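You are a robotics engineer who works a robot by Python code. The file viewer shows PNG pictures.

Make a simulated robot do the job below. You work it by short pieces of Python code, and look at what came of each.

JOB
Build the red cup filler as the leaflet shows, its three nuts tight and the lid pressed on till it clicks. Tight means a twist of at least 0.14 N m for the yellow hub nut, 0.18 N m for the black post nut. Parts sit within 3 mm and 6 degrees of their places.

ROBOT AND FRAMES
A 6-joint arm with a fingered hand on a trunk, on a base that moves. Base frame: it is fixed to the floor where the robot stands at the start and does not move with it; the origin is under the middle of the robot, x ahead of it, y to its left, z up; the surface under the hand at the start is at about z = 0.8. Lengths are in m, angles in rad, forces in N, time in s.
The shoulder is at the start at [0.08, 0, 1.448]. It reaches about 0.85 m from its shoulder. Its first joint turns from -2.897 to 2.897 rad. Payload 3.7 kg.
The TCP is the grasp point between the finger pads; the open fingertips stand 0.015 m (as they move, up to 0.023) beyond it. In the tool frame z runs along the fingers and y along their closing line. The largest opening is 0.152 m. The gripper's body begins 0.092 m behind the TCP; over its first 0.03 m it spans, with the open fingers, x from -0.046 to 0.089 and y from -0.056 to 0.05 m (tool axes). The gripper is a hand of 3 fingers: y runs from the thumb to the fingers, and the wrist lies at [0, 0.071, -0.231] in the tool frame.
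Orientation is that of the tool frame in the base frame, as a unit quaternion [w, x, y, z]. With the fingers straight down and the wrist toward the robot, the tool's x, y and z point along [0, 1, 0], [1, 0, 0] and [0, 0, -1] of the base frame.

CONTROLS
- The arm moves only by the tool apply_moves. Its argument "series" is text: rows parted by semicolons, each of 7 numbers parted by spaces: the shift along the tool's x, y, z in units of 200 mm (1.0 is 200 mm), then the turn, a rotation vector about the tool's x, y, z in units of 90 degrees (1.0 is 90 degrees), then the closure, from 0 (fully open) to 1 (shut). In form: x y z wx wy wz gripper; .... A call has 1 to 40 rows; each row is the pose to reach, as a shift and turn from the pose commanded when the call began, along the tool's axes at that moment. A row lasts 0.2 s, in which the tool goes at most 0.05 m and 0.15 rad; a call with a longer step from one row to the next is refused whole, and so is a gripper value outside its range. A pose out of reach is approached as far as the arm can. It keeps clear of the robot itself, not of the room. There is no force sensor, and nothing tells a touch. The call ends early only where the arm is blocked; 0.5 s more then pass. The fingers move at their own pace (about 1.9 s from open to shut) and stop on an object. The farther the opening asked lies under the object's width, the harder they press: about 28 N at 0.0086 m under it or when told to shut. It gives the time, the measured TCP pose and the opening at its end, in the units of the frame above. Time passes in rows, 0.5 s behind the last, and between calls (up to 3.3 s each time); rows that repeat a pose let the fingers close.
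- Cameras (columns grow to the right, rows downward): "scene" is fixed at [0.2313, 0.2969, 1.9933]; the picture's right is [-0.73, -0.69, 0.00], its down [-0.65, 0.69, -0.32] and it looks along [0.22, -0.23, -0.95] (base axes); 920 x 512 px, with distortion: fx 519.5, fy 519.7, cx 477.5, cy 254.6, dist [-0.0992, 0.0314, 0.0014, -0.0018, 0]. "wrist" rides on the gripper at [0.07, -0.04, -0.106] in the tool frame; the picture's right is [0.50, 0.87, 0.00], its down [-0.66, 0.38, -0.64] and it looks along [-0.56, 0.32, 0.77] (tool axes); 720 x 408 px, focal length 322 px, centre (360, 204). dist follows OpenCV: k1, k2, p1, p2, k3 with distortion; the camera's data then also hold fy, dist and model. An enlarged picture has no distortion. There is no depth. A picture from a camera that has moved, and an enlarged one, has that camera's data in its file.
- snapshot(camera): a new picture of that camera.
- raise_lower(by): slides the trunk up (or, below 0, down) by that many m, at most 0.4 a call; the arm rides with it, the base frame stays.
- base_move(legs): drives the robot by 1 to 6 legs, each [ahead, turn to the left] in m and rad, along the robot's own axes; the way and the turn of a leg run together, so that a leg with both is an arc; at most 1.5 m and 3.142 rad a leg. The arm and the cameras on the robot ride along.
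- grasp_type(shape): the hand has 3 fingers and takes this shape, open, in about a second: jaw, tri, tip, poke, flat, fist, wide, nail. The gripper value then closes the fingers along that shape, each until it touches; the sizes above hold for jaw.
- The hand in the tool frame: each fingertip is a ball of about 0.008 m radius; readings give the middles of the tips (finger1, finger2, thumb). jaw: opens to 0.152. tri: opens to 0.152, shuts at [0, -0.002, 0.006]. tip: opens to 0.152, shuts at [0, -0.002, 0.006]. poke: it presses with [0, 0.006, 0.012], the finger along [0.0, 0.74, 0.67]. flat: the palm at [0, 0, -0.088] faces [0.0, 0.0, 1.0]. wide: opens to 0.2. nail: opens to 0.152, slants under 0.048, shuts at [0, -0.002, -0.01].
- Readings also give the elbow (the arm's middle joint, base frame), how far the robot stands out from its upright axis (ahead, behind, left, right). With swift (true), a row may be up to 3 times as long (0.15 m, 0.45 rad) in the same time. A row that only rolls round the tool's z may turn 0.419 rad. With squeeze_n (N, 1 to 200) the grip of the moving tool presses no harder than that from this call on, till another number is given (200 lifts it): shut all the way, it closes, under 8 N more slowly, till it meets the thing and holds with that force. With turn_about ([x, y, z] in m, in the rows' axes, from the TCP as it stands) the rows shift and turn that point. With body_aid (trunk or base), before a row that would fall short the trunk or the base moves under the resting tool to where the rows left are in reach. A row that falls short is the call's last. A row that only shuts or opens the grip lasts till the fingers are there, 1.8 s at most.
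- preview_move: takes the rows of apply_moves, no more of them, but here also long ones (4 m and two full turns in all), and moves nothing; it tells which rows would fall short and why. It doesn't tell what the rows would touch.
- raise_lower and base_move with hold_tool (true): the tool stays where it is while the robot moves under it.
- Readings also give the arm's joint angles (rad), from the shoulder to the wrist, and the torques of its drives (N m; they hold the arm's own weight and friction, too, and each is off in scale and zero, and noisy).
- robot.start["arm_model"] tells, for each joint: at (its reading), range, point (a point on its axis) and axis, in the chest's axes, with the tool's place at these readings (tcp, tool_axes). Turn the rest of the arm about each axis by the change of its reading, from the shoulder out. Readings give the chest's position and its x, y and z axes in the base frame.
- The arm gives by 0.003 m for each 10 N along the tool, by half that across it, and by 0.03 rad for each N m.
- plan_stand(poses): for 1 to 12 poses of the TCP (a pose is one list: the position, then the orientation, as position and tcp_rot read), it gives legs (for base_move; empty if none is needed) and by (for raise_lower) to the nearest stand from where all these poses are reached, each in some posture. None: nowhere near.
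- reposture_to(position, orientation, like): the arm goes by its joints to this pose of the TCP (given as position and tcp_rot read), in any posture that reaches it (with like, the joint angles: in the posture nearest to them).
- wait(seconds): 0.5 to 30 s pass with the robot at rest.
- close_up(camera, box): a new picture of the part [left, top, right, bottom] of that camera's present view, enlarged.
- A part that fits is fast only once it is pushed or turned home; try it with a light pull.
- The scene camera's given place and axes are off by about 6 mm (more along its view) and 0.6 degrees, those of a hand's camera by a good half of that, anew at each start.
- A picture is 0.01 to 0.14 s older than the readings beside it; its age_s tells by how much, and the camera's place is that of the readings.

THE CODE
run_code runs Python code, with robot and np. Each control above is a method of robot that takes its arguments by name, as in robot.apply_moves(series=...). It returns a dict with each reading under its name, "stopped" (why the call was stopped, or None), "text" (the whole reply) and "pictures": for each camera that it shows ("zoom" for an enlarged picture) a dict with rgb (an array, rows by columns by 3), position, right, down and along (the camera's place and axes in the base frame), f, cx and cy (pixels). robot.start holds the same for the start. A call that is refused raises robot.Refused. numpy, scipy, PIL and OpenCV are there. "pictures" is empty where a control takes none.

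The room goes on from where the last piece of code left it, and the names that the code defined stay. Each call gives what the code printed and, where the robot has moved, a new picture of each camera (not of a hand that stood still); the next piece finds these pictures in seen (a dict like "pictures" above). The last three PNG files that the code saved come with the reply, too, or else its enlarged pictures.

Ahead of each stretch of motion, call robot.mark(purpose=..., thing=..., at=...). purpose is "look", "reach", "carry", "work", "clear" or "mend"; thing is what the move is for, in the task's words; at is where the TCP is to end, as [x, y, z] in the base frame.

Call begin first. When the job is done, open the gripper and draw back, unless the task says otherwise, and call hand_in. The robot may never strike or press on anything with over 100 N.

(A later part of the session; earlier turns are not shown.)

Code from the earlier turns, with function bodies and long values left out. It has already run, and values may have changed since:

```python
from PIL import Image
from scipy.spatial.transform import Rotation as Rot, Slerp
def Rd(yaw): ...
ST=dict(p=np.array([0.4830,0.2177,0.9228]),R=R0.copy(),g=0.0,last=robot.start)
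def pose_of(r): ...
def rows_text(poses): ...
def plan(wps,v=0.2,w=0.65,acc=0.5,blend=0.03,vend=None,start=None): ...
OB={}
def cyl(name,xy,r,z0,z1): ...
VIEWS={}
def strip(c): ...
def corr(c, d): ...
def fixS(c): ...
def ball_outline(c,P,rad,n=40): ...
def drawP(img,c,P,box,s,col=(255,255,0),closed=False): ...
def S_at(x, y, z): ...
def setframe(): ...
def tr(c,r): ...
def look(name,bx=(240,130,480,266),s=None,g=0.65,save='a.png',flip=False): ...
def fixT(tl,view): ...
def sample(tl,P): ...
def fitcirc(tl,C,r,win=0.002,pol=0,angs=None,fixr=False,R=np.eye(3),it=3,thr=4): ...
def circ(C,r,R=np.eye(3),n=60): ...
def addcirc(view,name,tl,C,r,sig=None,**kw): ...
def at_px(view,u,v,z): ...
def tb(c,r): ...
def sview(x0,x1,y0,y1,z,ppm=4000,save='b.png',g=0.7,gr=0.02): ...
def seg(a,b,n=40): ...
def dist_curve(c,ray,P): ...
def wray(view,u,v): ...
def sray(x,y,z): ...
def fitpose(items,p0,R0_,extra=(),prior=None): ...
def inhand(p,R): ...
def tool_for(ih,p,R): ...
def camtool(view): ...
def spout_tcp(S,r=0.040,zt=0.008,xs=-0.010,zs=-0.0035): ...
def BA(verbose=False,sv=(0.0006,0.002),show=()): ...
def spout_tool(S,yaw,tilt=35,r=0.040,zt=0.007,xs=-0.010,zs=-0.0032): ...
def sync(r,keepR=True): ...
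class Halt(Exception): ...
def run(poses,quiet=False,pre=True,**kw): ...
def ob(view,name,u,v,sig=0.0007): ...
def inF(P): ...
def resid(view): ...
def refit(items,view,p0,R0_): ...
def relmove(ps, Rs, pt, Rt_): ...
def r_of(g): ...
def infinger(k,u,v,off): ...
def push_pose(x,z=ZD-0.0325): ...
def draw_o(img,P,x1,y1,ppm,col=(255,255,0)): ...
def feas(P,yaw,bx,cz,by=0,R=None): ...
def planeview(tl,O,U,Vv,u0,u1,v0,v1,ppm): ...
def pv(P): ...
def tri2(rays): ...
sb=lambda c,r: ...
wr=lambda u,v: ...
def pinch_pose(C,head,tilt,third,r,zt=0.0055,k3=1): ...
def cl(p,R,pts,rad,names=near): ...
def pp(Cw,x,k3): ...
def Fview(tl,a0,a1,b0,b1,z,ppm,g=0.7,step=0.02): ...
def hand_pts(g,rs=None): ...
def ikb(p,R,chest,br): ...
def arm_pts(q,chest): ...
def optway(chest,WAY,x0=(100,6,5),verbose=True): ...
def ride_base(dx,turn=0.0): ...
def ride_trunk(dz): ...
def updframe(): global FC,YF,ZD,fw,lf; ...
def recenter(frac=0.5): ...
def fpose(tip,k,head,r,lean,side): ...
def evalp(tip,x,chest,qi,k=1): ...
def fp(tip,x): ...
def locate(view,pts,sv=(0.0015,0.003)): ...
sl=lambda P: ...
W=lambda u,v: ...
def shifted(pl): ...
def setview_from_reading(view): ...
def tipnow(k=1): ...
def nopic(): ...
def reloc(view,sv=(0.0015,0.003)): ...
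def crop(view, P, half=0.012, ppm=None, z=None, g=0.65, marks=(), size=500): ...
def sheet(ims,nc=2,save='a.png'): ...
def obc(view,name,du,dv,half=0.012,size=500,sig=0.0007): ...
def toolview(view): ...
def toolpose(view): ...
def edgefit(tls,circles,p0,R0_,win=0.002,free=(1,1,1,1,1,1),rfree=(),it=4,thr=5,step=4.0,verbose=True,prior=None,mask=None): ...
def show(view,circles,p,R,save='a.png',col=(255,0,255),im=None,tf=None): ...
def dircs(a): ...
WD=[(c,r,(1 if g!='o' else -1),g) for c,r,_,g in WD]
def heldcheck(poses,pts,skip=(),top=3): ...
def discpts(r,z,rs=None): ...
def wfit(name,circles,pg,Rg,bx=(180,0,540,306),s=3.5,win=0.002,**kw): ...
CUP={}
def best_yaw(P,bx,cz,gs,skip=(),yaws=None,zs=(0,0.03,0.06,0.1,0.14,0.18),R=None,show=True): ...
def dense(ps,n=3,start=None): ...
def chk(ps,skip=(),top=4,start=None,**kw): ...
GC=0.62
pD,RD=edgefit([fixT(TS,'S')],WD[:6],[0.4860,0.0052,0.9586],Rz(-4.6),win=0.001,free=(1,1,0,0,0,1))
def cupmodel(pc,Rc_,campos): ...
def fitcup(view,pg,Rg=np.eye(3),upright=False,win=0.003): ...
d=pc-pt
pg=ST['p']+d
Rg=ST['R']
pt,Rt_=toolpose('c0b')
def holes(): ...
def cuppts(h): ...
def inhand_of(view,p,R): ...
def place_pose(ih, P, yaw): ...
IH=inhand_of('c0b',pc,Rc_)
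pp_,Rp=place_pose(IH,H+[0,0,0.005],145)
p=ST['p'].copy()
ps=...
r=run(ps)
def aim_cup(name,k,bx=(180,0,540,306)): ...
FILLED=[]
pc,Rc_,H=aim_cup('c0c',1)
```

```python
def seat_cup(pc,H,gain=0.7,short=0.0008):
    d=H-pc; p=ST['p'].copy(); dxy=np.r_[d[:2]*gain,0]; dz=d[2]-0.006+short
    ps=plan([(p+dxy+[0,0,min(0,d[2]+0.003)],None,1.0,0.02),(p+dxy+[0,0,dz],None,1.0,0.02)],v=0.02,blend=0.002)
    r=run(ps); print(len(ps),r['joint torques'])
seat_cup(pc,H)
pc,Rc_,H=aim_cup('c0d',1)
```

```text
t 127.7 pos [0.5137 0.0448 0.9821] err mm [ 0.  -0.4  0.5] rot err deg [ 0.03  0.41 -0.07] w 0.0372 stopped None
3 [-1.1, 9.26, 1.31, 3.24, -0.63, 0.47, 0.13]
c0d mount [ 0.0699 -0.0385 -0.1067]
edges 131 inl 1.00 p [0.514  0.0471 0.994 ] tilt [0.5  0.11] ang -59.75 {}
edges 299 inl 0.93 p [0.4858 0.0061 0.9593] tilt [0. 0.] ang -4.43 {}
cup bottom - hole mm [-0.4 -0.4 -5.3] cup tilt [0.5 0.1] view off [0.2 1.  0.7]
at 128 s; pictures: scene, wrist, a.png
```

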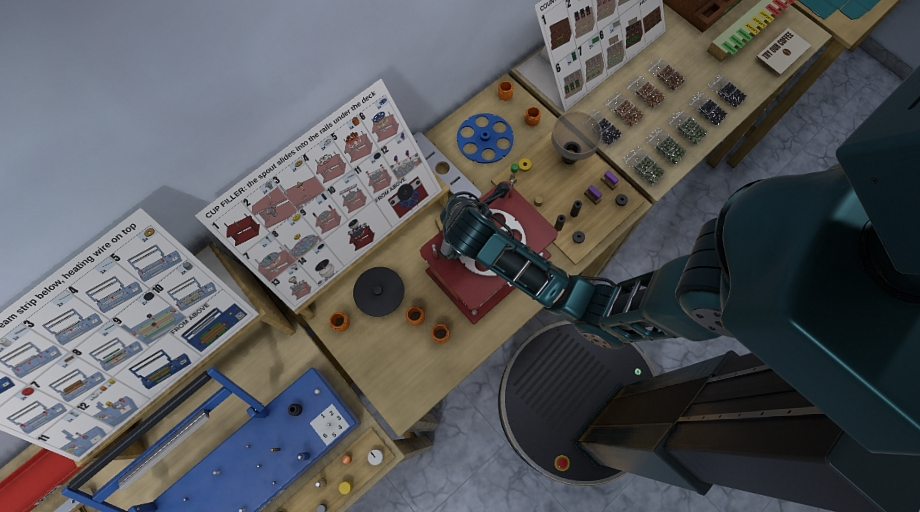

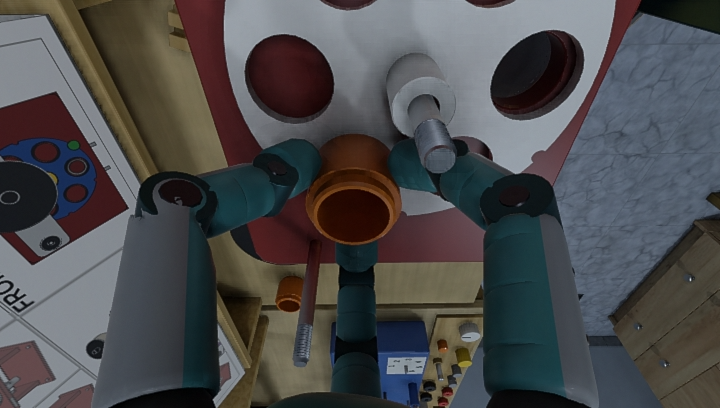

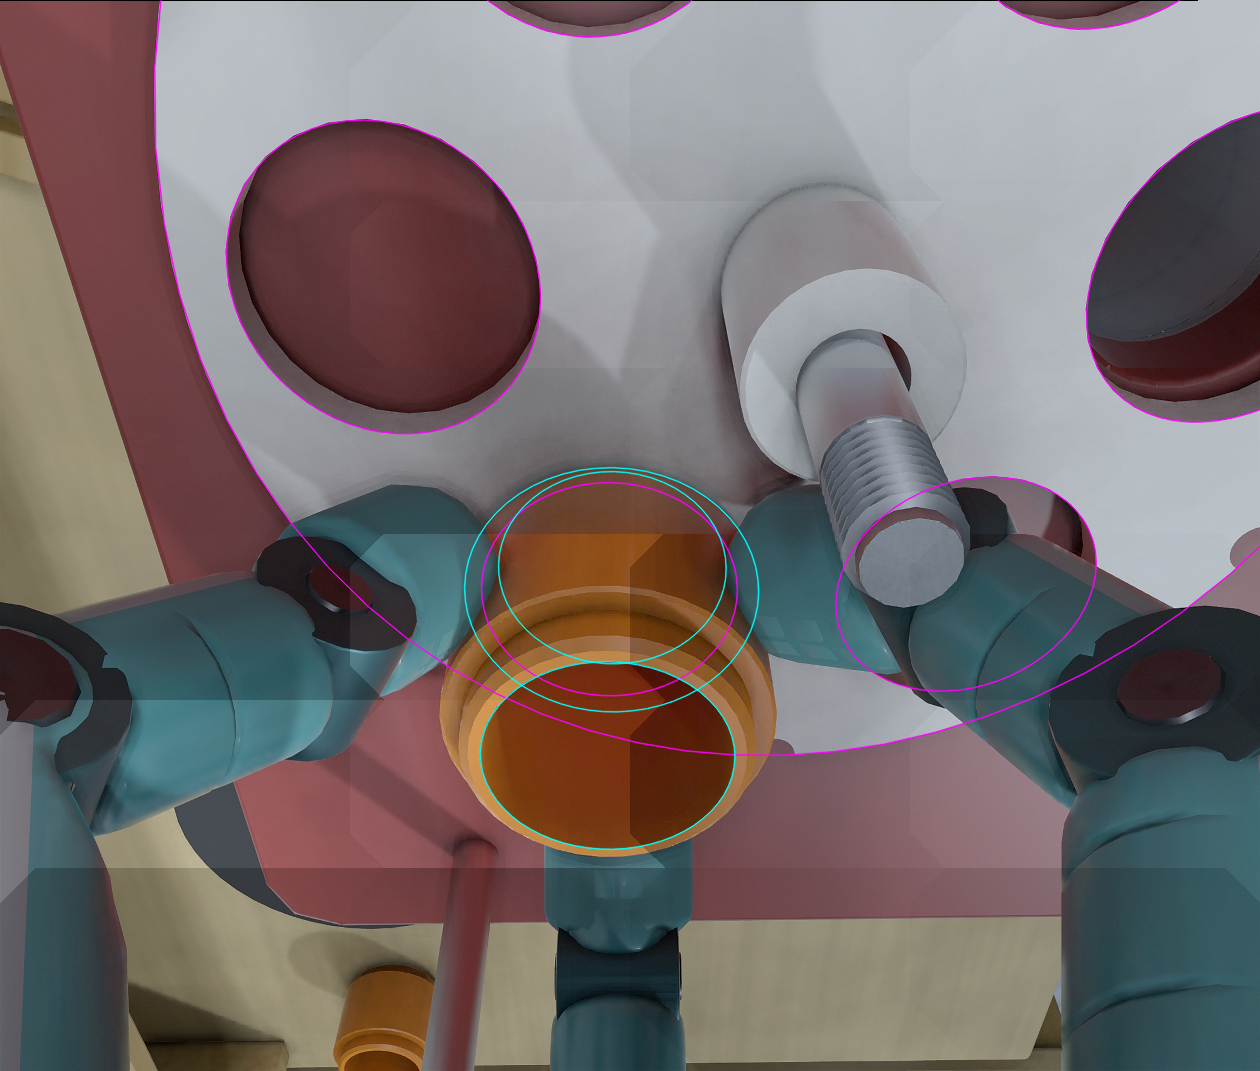

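```python
def filled(k): FILLED.append(k); cyl('c%d'%k,holes()[k][:2],0.0205,0.9586,0.9866); cyl('ct%d'%k,holes()[k][:2],0.0175,0.9866,0.9926)
filled(1)
GO=0.69
p=ST['p'].copy(); R=ST['R']; rel=[(p,R,GO)]
G=np.r_[CUP['cup1'][:2],0.830]
way=plan([(np.r_[p[:2],1.052],None,GO),(G+[0.01,0.03,0.20],Rd(138),0.66),(G+[0,0.04,0.12],Rd(118),GC),(G+[0,0.03,0.06],Rd(106),GC,0.15),(G+[0,0,0.027],Rd(105),GC,0.1),(G,Rd(105),GC,0.07)],v=0.22,start=rel[-1],blend=0.02)
chk(way,skip=('wdisc','c1','ct1'),top=8,start=rel[-1]); print(len(way)); print(robot.preview_move(series=rows_text(way))['text'][:300])
nopic()
```

```text
rows 51 ik err 0.0000 margin 0.05 end q [-0.76  0.35  0.94 -0.6  -1.66 -1.01] max dq 0.06
clear: whub 4mm(f0.0,row 0), cup1 8mm(f2.0,row 45), postC 9mm(f0.1,row 0), deck 10mm(cam,row 50), postL 11mm(f1.2,row 0), cup2 12mm(f1.1,row 50), wallL 14mm(f2.2,row 47), table 17mm(f0.0,row 50)
17
every row is in reach
fingertips at the last pose, as now bent (base frame): [[0.426, 0.211, 0.825], [0.468, 0.224, 0.825], [0.456, 0.18, 0.824]]
at 128 s; pictures: scene, wrist, x.png
```

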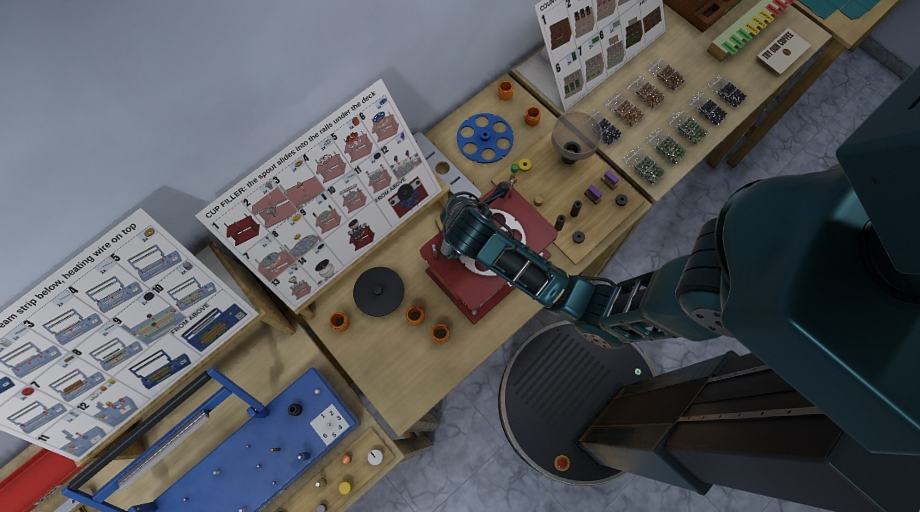

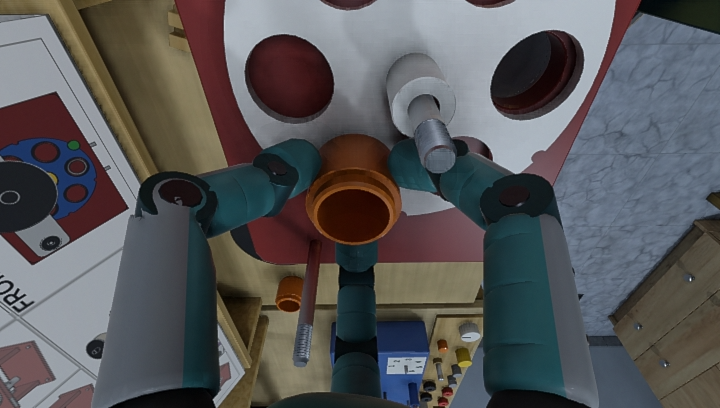

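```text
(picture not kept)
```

```python
p,R=pose_of(ST['last']); pts,rad,nm=hand_pts(0.73); P=pts@R.T+p
C=P[-2]; tl,img=sview(C[0]-0.06,C[0]+0.06,C[1]-0.05,C[1]+0.09,C[2],ppm=6000,save=None,gr=0)
cs=fixS(strip(tl[0]))
for q_,r_,n_ in zip(P,rad,nm):
    if n_ in('cam',):
        d=q_-cs['position']; h=cs['position']+d*(C[2]-cs['position'][2])/d[2]; draw_o(img,circ(h,r_),C[0]+0.06,C[1]+0.09,6000)
Image.fromarray(img).save('a.png')
```

```text
at 128 s; pictures: a.png
```

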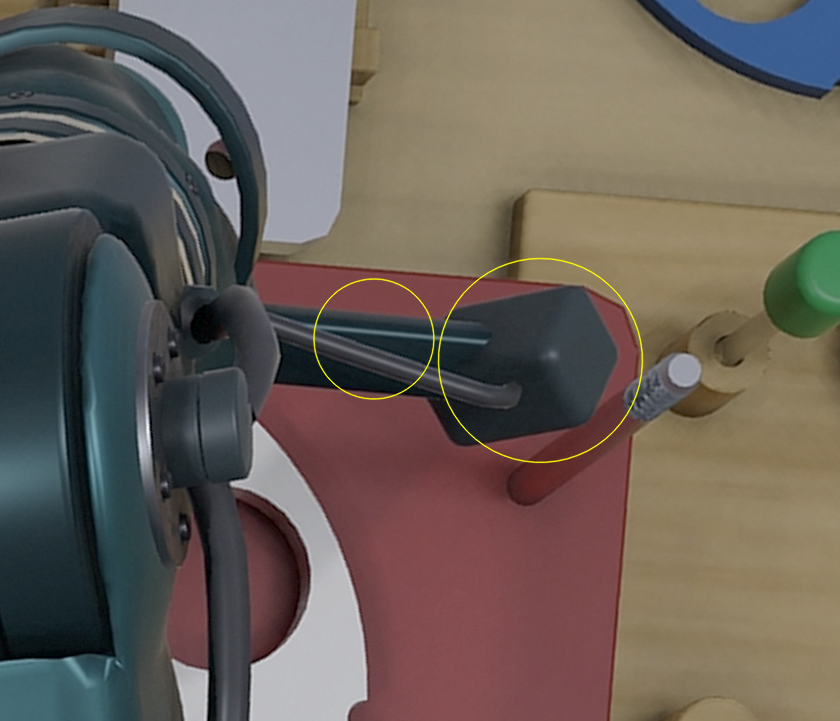

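```python
def leave_reach(rel,way,left,nxt):
    robot.mark(purpose='clear',thing=left,at=[float(v) for v in rel[-1][0]+[0,0,0.07]])
    run(rel)
    robot.mark(purpose='reach',thing=nxt,at=[float(v) for v in way[-1][0]])
    return run(way)
def see_cup(name,n):
    look(name,(240,100,480,290),s=4.5,save=None); pt,Rt_=toolpose(name)
    pc,Rc_=fitcup(name,np.r_[CUP[n][:2],0.7993],upright=True,win=0.005)
    show(name,[(np.array([0,0,z]),r_) for z,r_ in((0.04,0.0149),(0.0066,0.0205))],pc,Rc_,col=(0,255,255))
    tipc=pt+Rt_@[0,0,0.006]; print('cup-tips mm',((pc-tipc)*1000).round(1)); return pc,pc-tipc
leave_reach(rel,way,'orange cup 1','orange cup 2')
pc,d=see_cup('c1a','cup1')
def see_disc(save='b.png'):
    global pD,RD
    TS,img=sview(0.39,0.58,-0.09,0.10,0.9586,ppm=4000,save=None,gr=0); tl=fixT(TS,'S')
    fr=[c for i,c in enumerate(WD[:6]) if i not in FILLED]
    if fr: pD,RD=edgefit([tl],fr,pD,RD,win=0.001,free=(1,1,0,0,0,1),it=5)
    for k in FILLED:
        H=holes()[k]; C,r,f_,sd=fitcirc(tl,H+[0,0,0.034],0.0149,win=0.002,pol=1); print(' cup',k,((C-H)*1000).round(1)[:2],round(r*1000,2),f_)
    Image.fromarray(img).save(save); return tl
see_disc();
```

```text
t 129.2 pos [0.5136 0.0448 0.9822] err mm [-0.1 -0.4  0.6] rot err deg [ 0.03  0.41 -0.07] w 0.0467 stopped None
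t 133.1 pos [0.4479 0.2039 0.8317] err mm [-1.6 -0.1  1.7] rot err deg [-0.14  0.21  0.06] w 0.0568 stopped None
c1a mount [ 0.0703 -0.0397 -0.1042]
edges 90 inl 1.00 p [0.4501 0.2039 0.799 ] tilt [0. 0.] ang 0.00 {}
cup-tips mm [  2.1  -0.5 -25.8]
edges 450 inl 0.98 p [0.4856 0.0051 0.9586] tilt [0. 0.] ang -4.29 {}
 cup 1 [-0.3 -0.5] 14.85 1.0
at 133 s; pictures: scene, wrist, a.png, b.png
```

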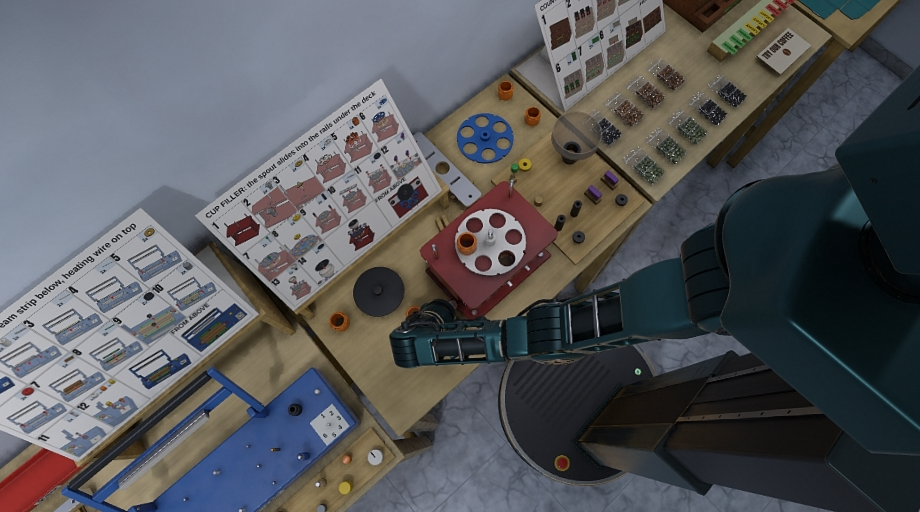

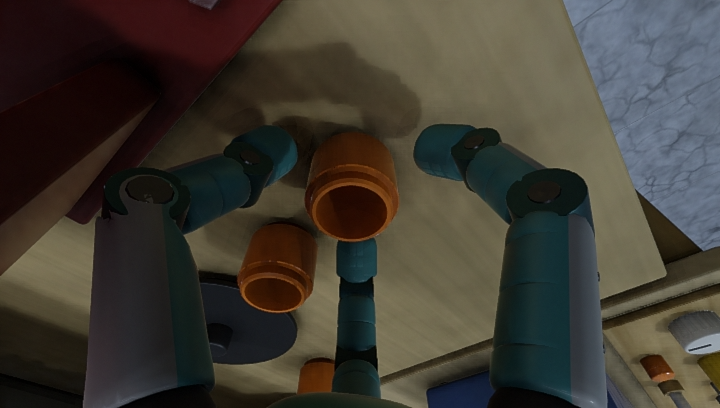

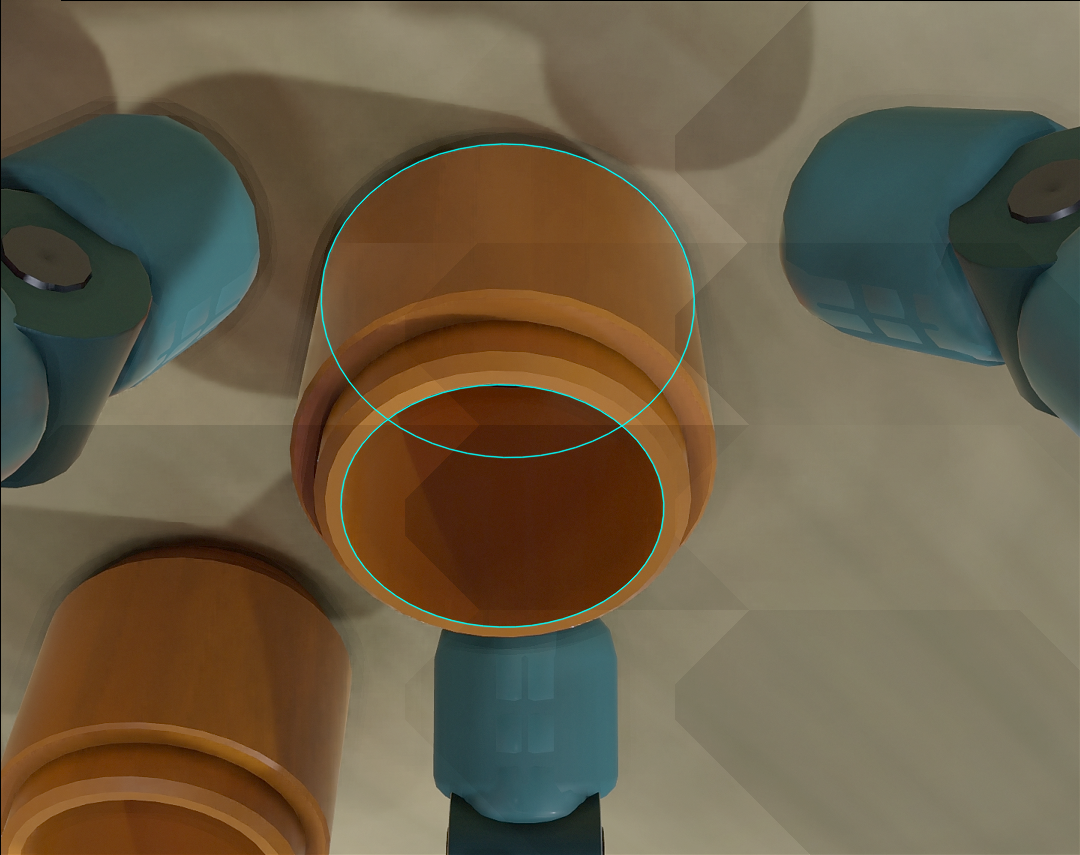

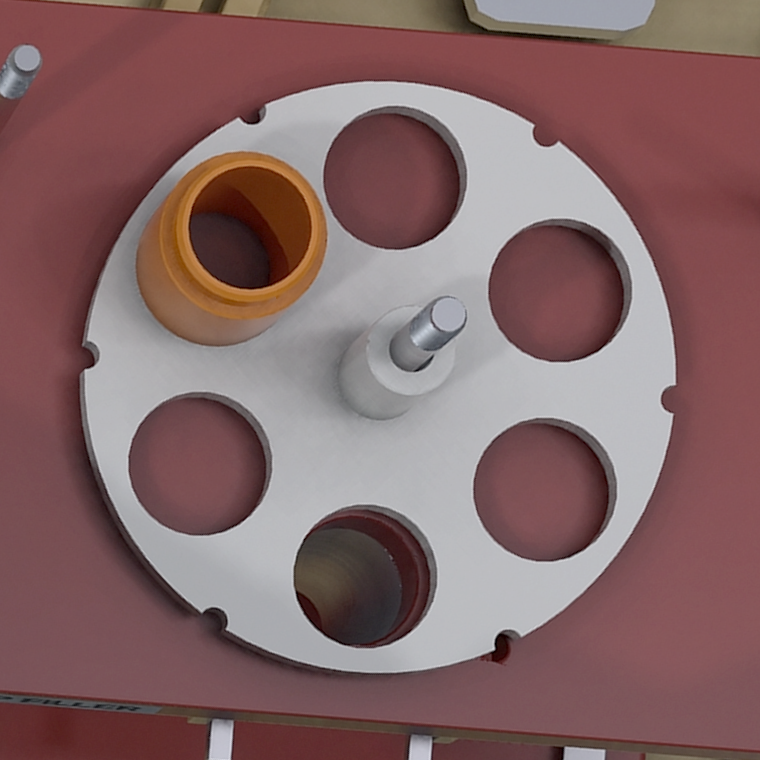

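```python
def grip_cup(name,n,pc,d,gain=0.75):
    global IH
    pg=ST['p']+np.r_[d[:2]*gain,0]; Rg=ST['R']
    r=run([(pg,Rg,0.66),(pg,Rg,1.0)],squeeze_n=12); print(r['fingertips'])
    look(name,(240,100,480,290),s=4.5,save=None); pc,Rc_=fitcup(name,pc); IH=inhand_of(name,pc,Rc_); print('in hand',(IH[0]*1000).round(1),np.degrees(IH[1][:2,2]).round(1)); OB.pop(n)
    show(name,[(np.array([0,0,z]),r_) for z,r_ in((0.04,0.0149),(0.0066,0.0205))],pc,Rc_,col=(0,255,255))
grip_cup('c1b','cup1',pc,d)
H=holes()[3]; pp_,Rp=place_pose(IH,H+[0,0,0.005],128); p=ST['p'].copy()
ps=plan([(p+[0,0.005,0.02],None,1.0,0.1),(p+[-0.005,0.03,0.06],Rd(108),1.0,0.15),(p+[-0.015,0.03,0.13],Rd(122),1.0),(np.array([0.425,0.19,1.025]),Rd(135),1.0),(pp_+[0,0,0.04],Rp,1.0),(pp_,Rp,1.0,0.12)],v=0.22,blend=0.025)
chk(ps,skip=('table',),top=6); heldcheck(ps,cuppts(IH[0][2]),skip=('table',),top=4); print(len(ps)); print(robot.preview_move(series=rows_text(ps))['text'][:100])
```

```text
t 134.6 pos [0.45   0.206  0.8312] err mm [-1.1  2.4  1.2] rot err deg [-0.14  0.21  0.06] w 0.0371 stopped None
[[0.0212, 0.0122, 0.0063], [-0.0219, 0.013, 0.0058], [-0.0004, -0.0268, 0.0064]]
c1b mount [ 0.0715 -0.04   -0.1052]
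edges 131 inl 1.00 p [0.4503 0.2046 0.8399] tilt [ 0.59 -0.37] ang 0.00 {}
in hand [-0.6 -1.2 31.3] [-0.3 -0.6]
rows 42 ik err 0.0000 margin 0.01 end q [-0.26 -0.1   2.16 -0.65 -1.71 -2.18] max dq 0.08
clear: deck 9mm(cam,row 0), cup2 20mm(f1.1,row 0), postC 23mm(f2.1,row 41), wallL 25mm(f2.2,row 0), whub 26mm(f2.0,row 41), wdisc 27mm(f0.0,row 41)
held: wdisc 5mm(row 13), deck 13mm(row 13), whub 20mm(row 12), postC 26mm(row 12)
14
every row is in reach
fingertips at the last pose, as now bent (base frame): [[0.41, 0.007, 0.989],
at 135 s; pictures: scene, wrist, a.png
```

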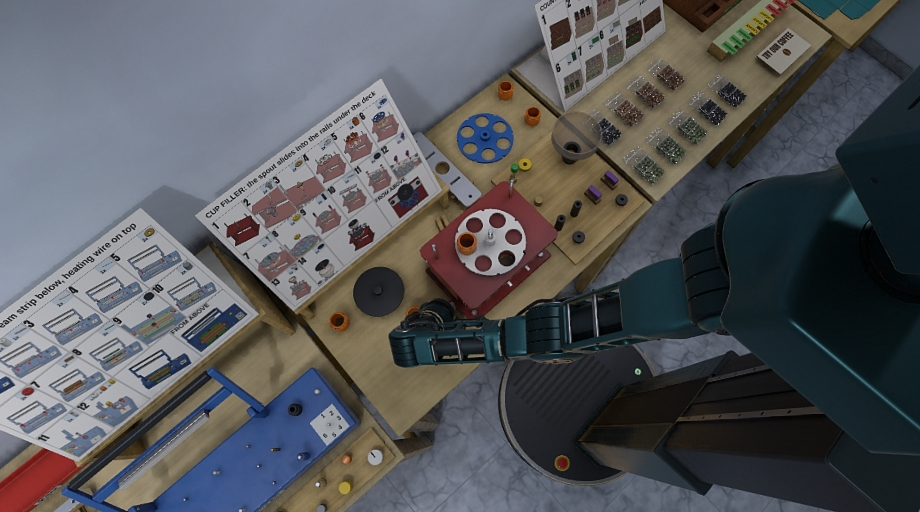

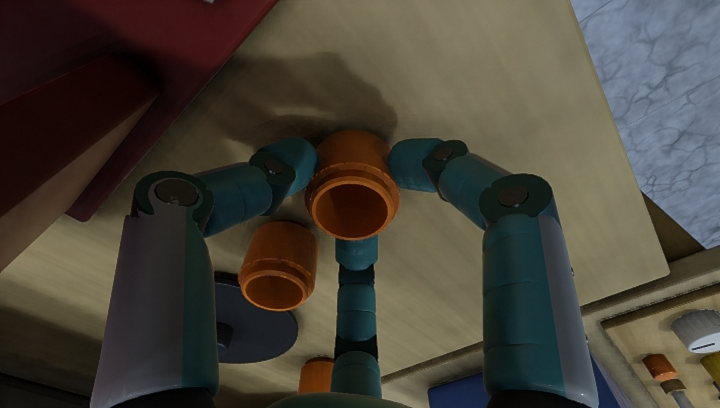

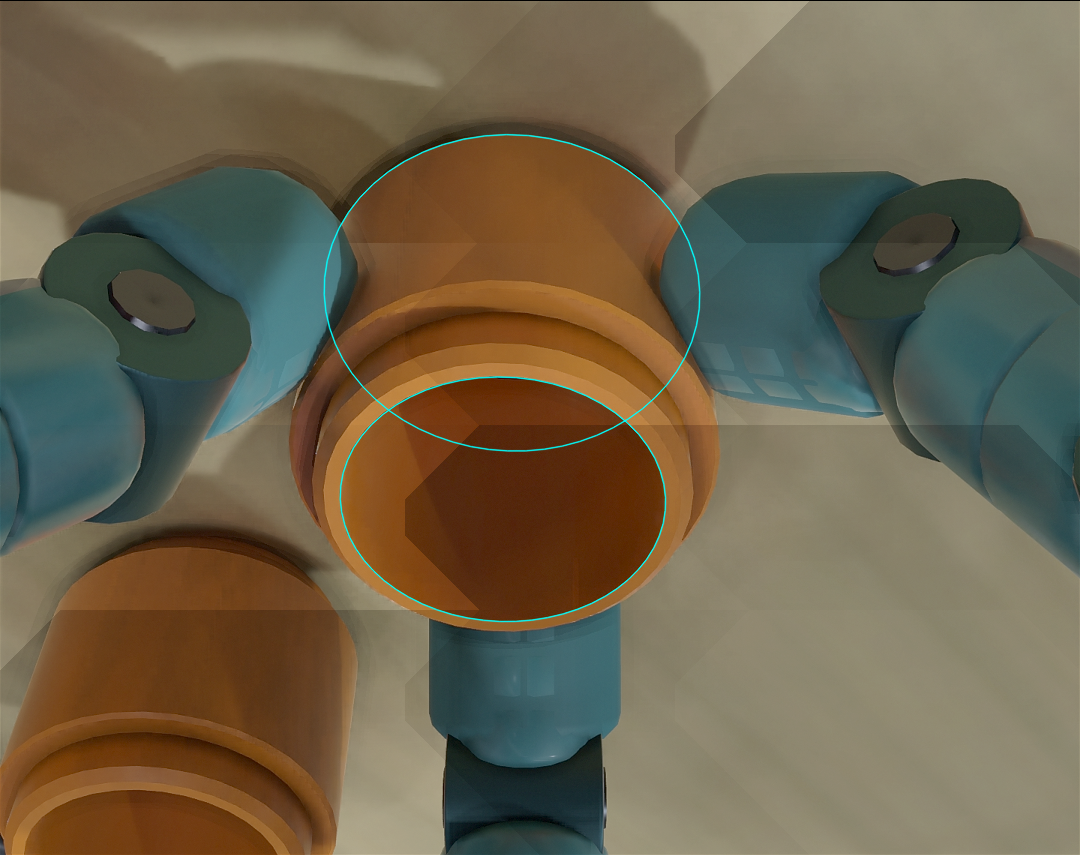

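```python
pp_,Rp=place_pose(IH,H+[0,0,0.005],135)
ps=plan([(p+[0,0.005,0.02],None,1.0,0.1),(p+[-0.005,0.03,0.06],Rd(109),1.0,0.15),(p+[-0.015,0.03,0.13],Rd(128),1.0),(np.array([0.425,0.19,1.025]),Rd(145),1.0),(pp_+[0,0,0.035],Rp,1.0),(pp_,Rp,1.0,0.12)],v=0.22,blend=0.025)
qs=chk(ps,skip=('table',),top=4); heldcheck(ps,cuppts(IH[0][2]),skip=('table',),top=4)
robot.mark(purpose='carry',thing='orange cup 2',at=[float(v) for v in pp_-[0,0,0.011]])
r=run(ps)
pc,Rc_,H=aim_cup('c1c',3)
```

```text
rows 45 ik err 0.0000 margin 0.09 end q [-0.24 -0.12  2.18 -0.59 -1.63 -2.28] max dq 0.07
clear: deck 9mm(cam,row 0), postC 20mm(f2.1,row 44), cup2 20mm(f1.1,row 0), whub 25mm(f2.0,row 44)
held: wdisc 5mm(row 14), deck 13mm(row 14), whub 20mm(row 13), postC 27mm(row 13)
t 138.1 pos [0.434  0.0092 0.996 ] err mm [-0.2 -0.2  1.1] rot err deg [ 0.13  0.36 -0.08] w 0.0372 stopped None
c1c mount [ 0.0695 -0.0392 -0.1046]
edges 130 inl 0.95 p [0.4358 0.0098 1.0041] tilt [ 0.34 -0.56] ang 29.93 {}
edges 360 inl 0.89 p [0.4868 0.0056 0.9573] tilt [0. 0.] ang -4.39 {}
cup bottom - hole mm [-1.4  0.7  6.8] cup tilt [ 0.3 -0.6] view off [ 1.2  0.5 -1.3]
at 138 s; pictures: scene, wrist, a.png
```

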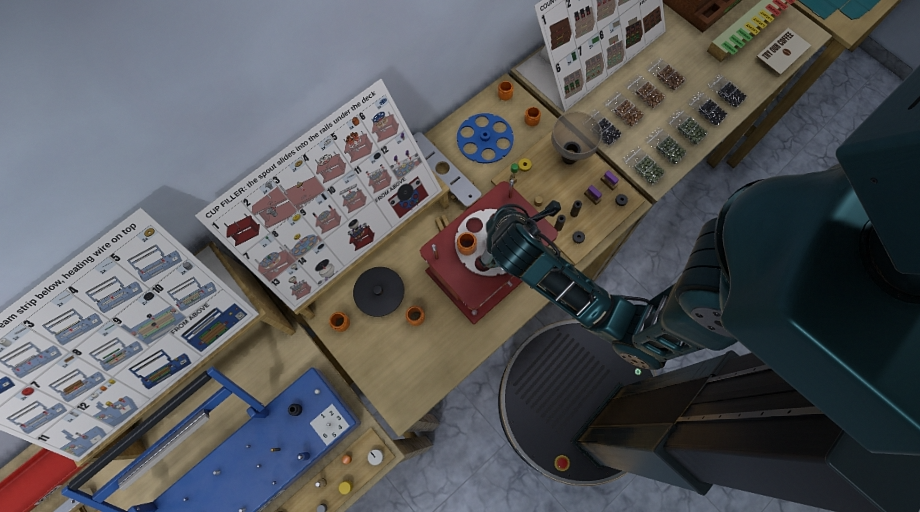

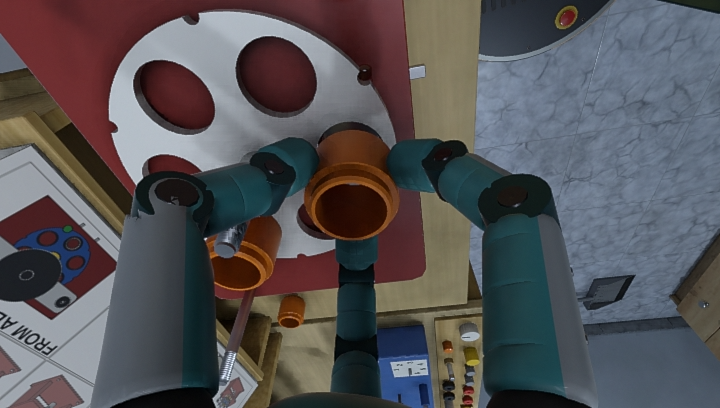

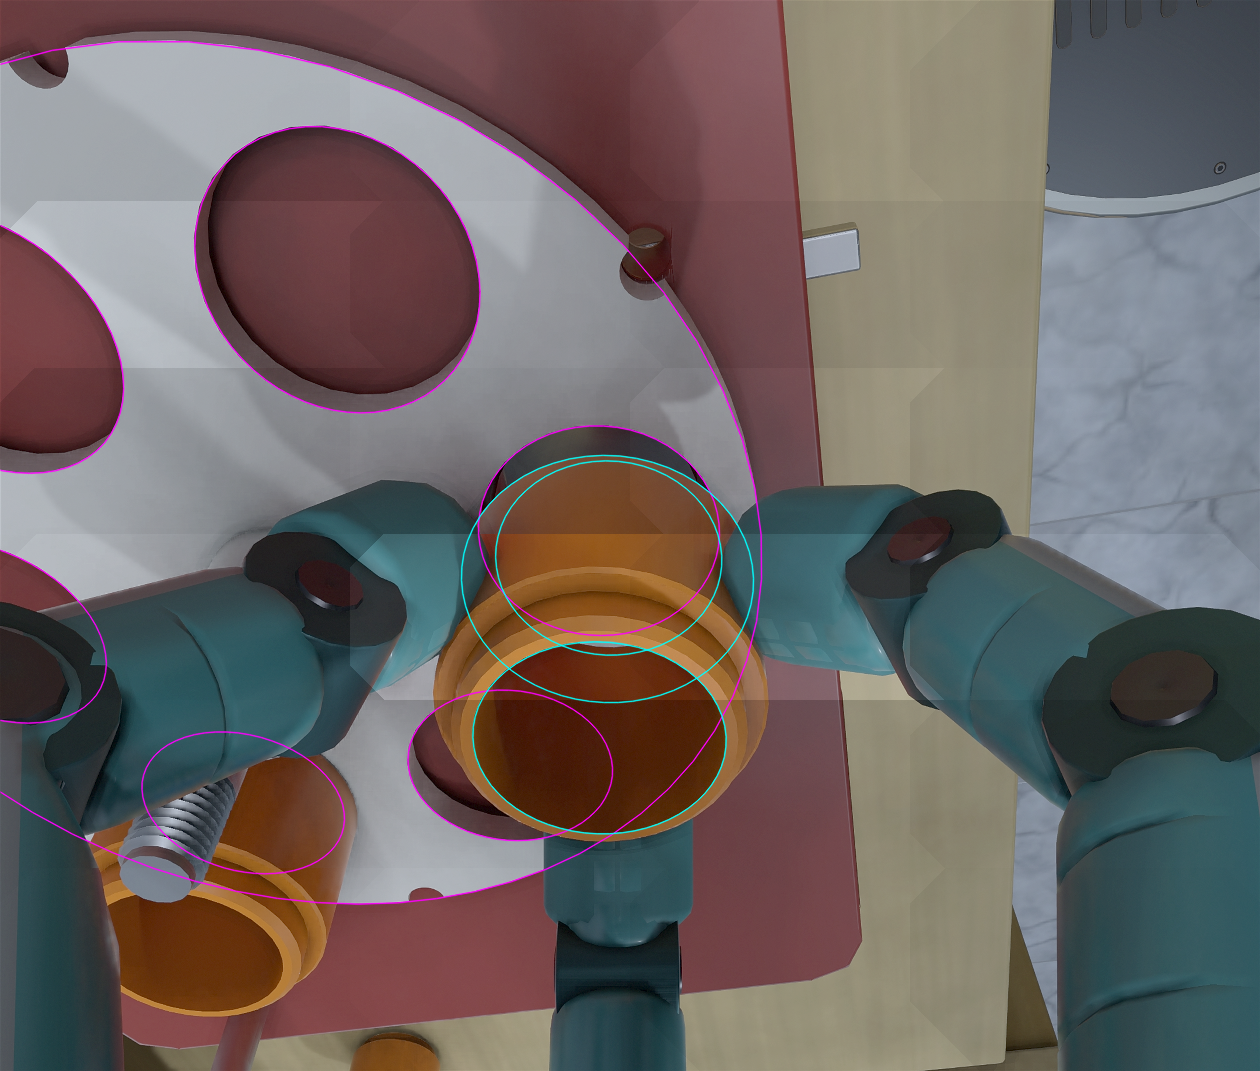

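```python
seat_cup(pc,H)
pc,Rc_,H=aim_cup('c1d',3)
filled(3)
p=ST['p'].copy(); R=ST['R']; rel=[(p,R,GO)]
G=np.r_[CUP['cup2'][:2],0.831]
way=plan([(np.r_[p[:2],1.045],None,GO),(np.array([0.46,0.19,1.035]),Rd(172),0.66),(G+[-0.01,0.035,0.13],Rd(195),GC),(G+[0,0.025,0.06],Rd(199),GC,0.15),(G+[0,0,0.027],Rd(199),GC,0.1),(G,Rd(199),GC,0.07)],v=0.22,start=rel[-1],blend=0.02)
chk(way,skip=('wdisc','c3','ct3'),top=8,start=rel[-1]); print(len(way)); print(robot.preview_move(series=rows_text(way))['text'][:100])
```

```text
t 139.4 pos [0.4355 0.0094 0.9846] err mm [0.3 0.5 1.6] rot err deg [ 0.03  0.32 -0.23] w 0.037 stopped None
4 [-1.37, 5.13, 1.16, 3.29, -0.66, 0.4, 0.13]
c1d mount [ 0.0708 -0.0407 -0.1045]
edges 131 inl 1.00 p [0.4373 0.0086 0.9927] tilt [-0.35 -0.24] ang 29.89 {}
edges 320 inl 0.84 p [0.4872 0.0054 0.9589] tilt [0. 0.] ang -3.53 {}
cup bottom - hole mm [ 0.2  0.3 -6.2] cup tilt [-0.3 -0.2] view off [1.6 0.3 0.3]
rows 54 ik err 0.0000 margin 0.18 end q [-0.55  0.23  1.13 -0.23 -0.69 -2.79] max dq 0.05
clear: cup2 8mm(f0.0,row 49), lid 11mm(f2.0,row 53), whub 13mm(f2.0,row 0), deck 14mm(cam,row 53), postC 17mm(f2.0,row 7), table 18mm(f0.0,row 53), wallL 24mm(f0.2,row 50), railL 36mm(f1.0,row 0)
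18
every row is in reach
fingertips at the last pose, as now bent (base frame): [[0.515, 0.192, 0.825],
at 139 s; pictures: scene, wrist, a.png
```

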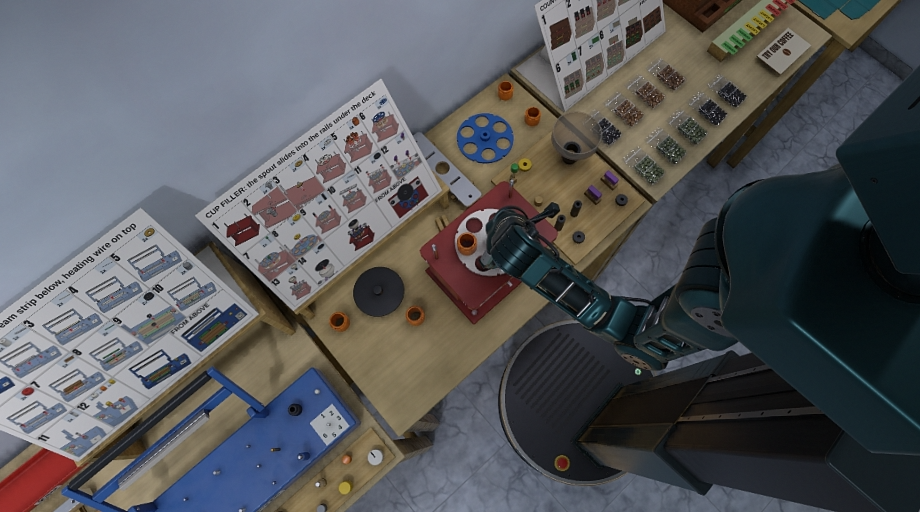

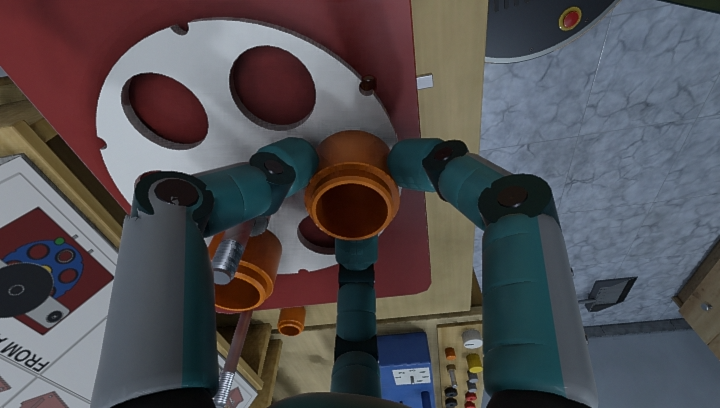

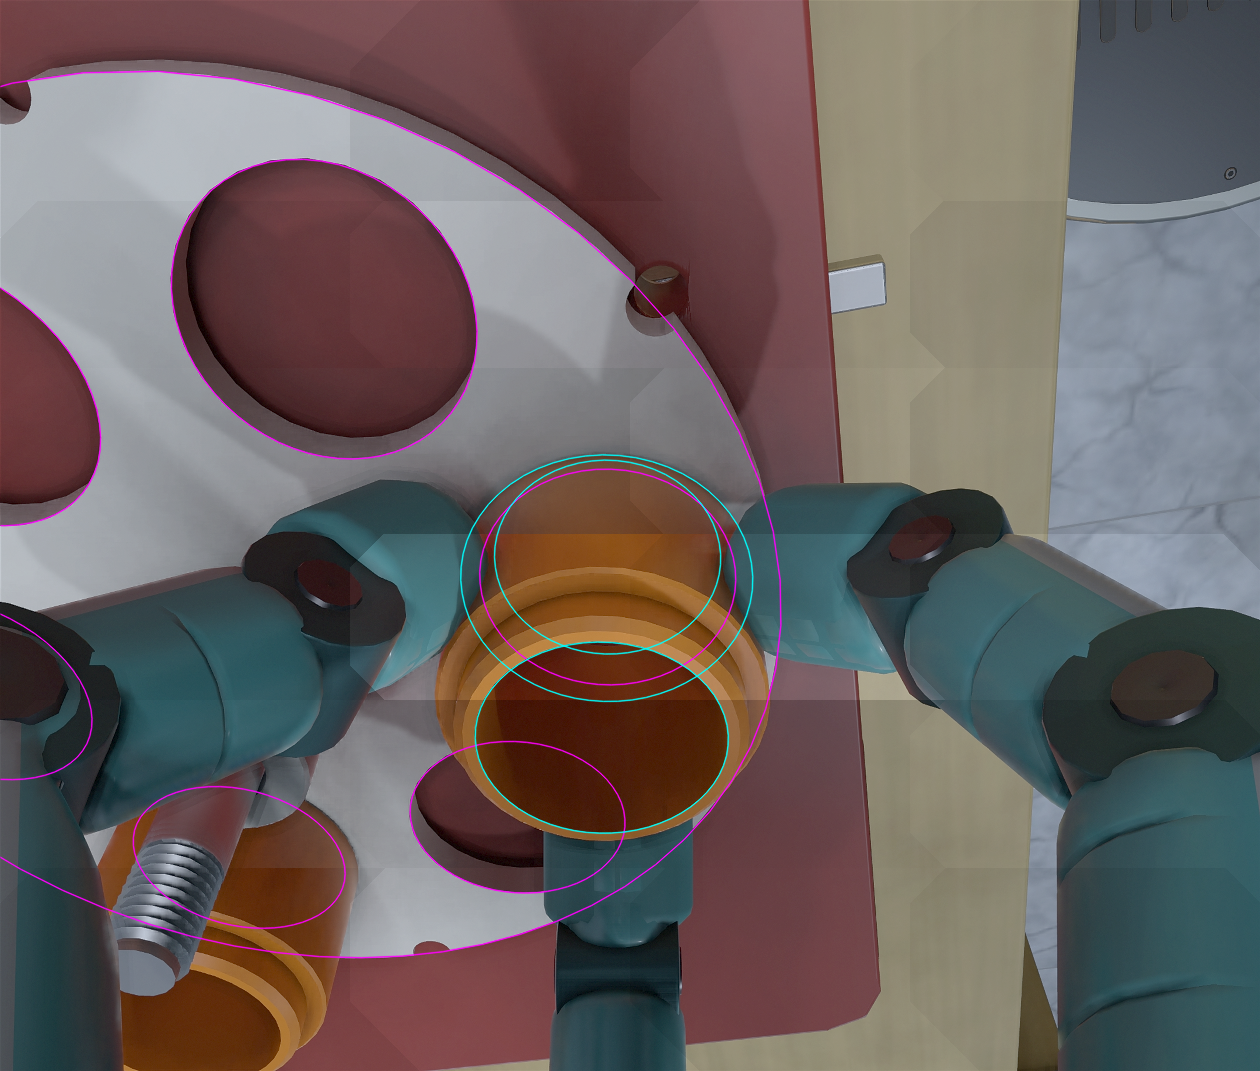

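```python
leave_reach(rel,way,'orange cup 2','orange cup 3')
pc,d=see_cup('c2a','cup2')
see_disc();
```

```text
t 140.6 pos [0.4355 0.0094 0.9845] err mm [0.3 0.5 1.5] rot err deg [ 0.19  0.51 -0.08] w 0.0463 stopped None
t 144.5 pos [0.519  0.2166 0.8322] err mm [-1.1  2.1  1.2] rot err deg [ 0.11  0.35 -0.04] w 0.0566 stopped None
c2a mount [ 0.0697 -0.0416 -0.1036]
edges 90 inl 0.97 p [0.521  0.2166 0.7986] tilt [0. 0.] ang 0.00 {}
cup-tips mm [  1.3  -1.4 -26.1]
edges 360 inl 0.99 p [0.4859 0.0051 0.9586] tilt [0. 0.] ang -3.28 {}
 cup 1 [-0.3 -0.5] 14.85 1.0
 cup 3 [0.1 0.3] 14.87 1.0
at 145 s; pictures: scene, wrist, a.png, b.png
```

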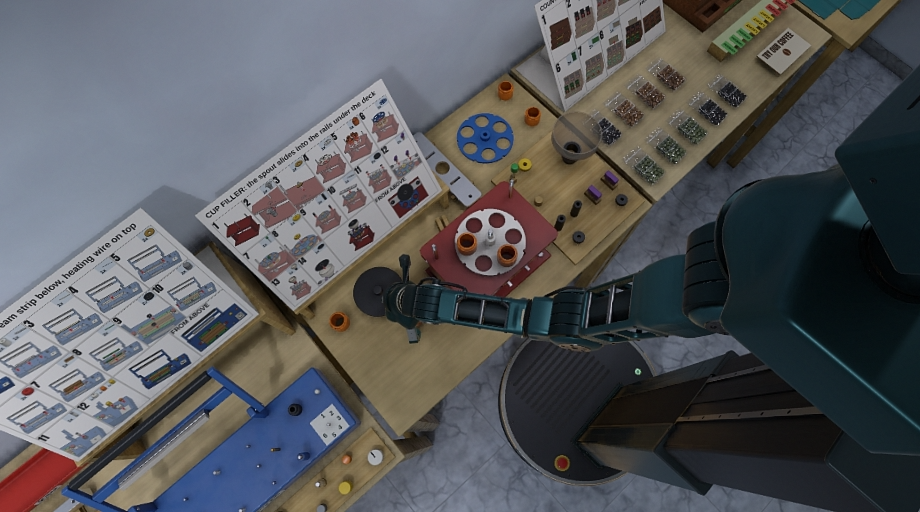

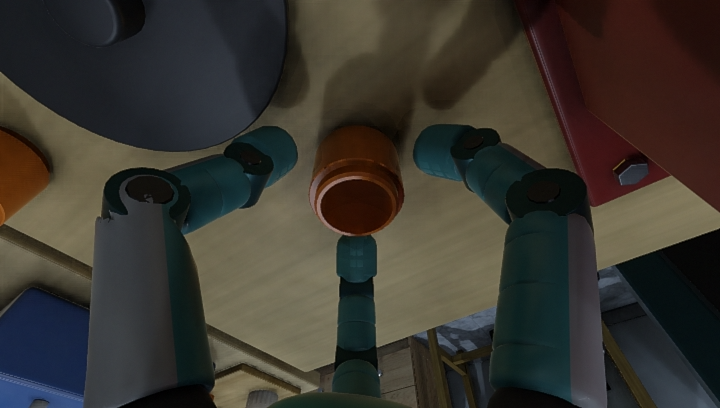

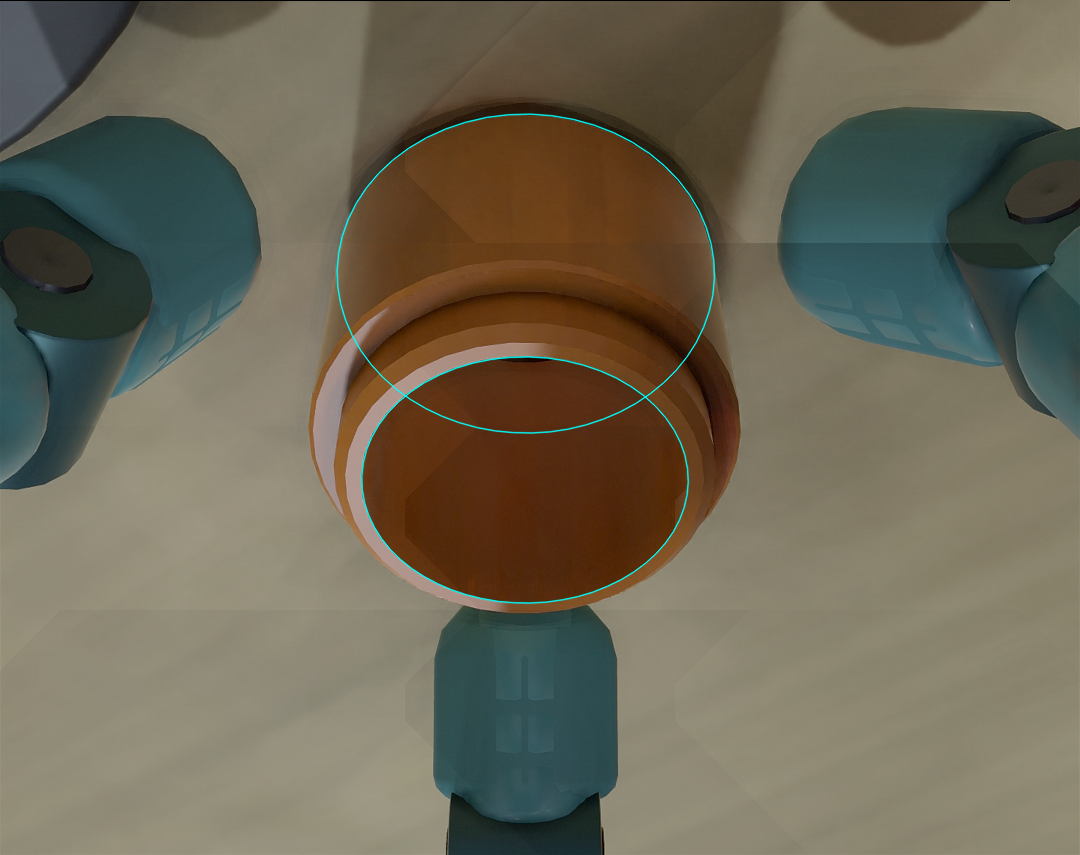

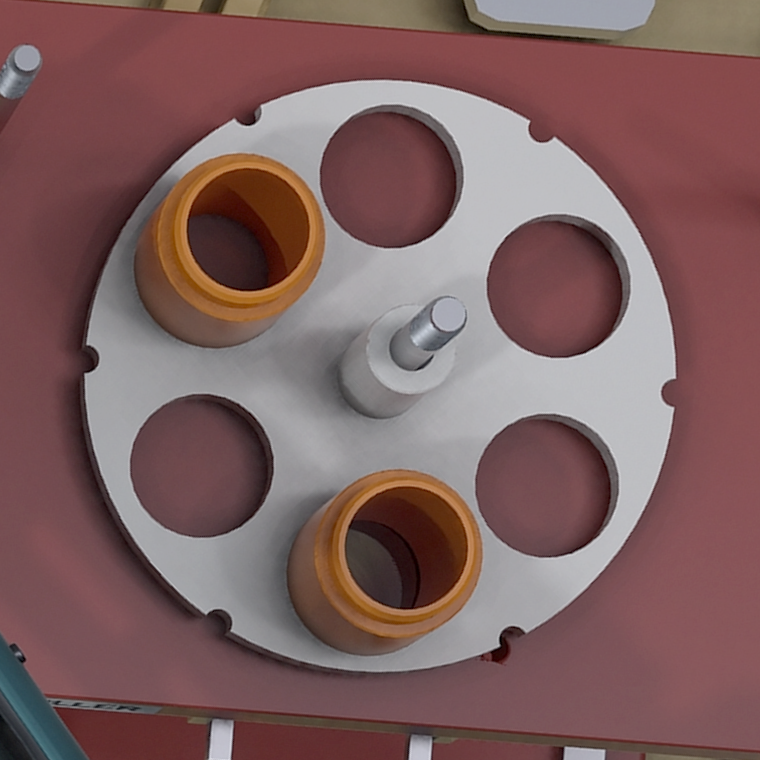

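```python
grip_cup('c2b','cup2',pc,d)
H=holes()[5]; pp_,Rp=place_pose(IH,H+[0,0,0.005],137); p=ST['p'].copy()
ps=plan([(p+[0,0.005,0.02],None,1.0,0.1),(p+[-0.005,0.03,0.06],Rd(198),1.0,0.15),(p+[-0.015,0.025,0.14],Rd(190),1.0),(np.array([0.495,0.17,1.06]),Rd(172),1.0),(pp_+[0,0,0.072],Rp,1.0),(pp_,Rp,1.0,0.12)],v=0.22,blend=0.025)
chk(ps,skip=('table',),top=6); heldcheck(ps,cuppts(IH[0][2]),skip=('table',),top=6); print(len(ps)); print(robot.preview_move(series=rows_text(ps))['text'][:100])
```

```text
t 146.1 pos [0.5207 0.2149 0.831 ] err mm [-0.4  1.4  0. ] rot err deg [ 0.11  0.35 -0.04] w 0.0371 stopped None
[[0.021, 0.012, 0.0056], [-0.0215, 0.0132, 0.0051], [0.0002, -0.0267, 0.0065]]
c2b mount [ 0.0693 -0.0404 -0.1049]
edges 131 inl 0.98 p [0.5208 0.2169 0.8392] tilt [0.8  0.01] ang 0.00 {}
in hand [-0.3 -0.4 31.7] [-0.1 -0.4]
rows 51 ik err 0.0000 margin 0.20 end q [-0.02  0.07  1.98 -0.47 -1.51 -2.47] max dq 0.06
clear: deck 14mm(cam,row 0), postC 16mm(f1.1,row 49), whub 19mm(f1.1,row 50), postR 21mm(f2.2,row 50), wdisc 28mm(f0.0,row 50), wallL 30mm(cam,row 0)
held: wdisc 5mm(row 16), deck 13mm(row 16), postC 15mm(row 11), whub 18mm(row 16), postL 24mm(row 9), lid 27mm(row 0)
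17
every row is in reach
fingertips at the last pose, as now bent (base frame): [[0.484, -0.046, 0.989]
at 146 s; pictures: scene, wrist, a.png
```

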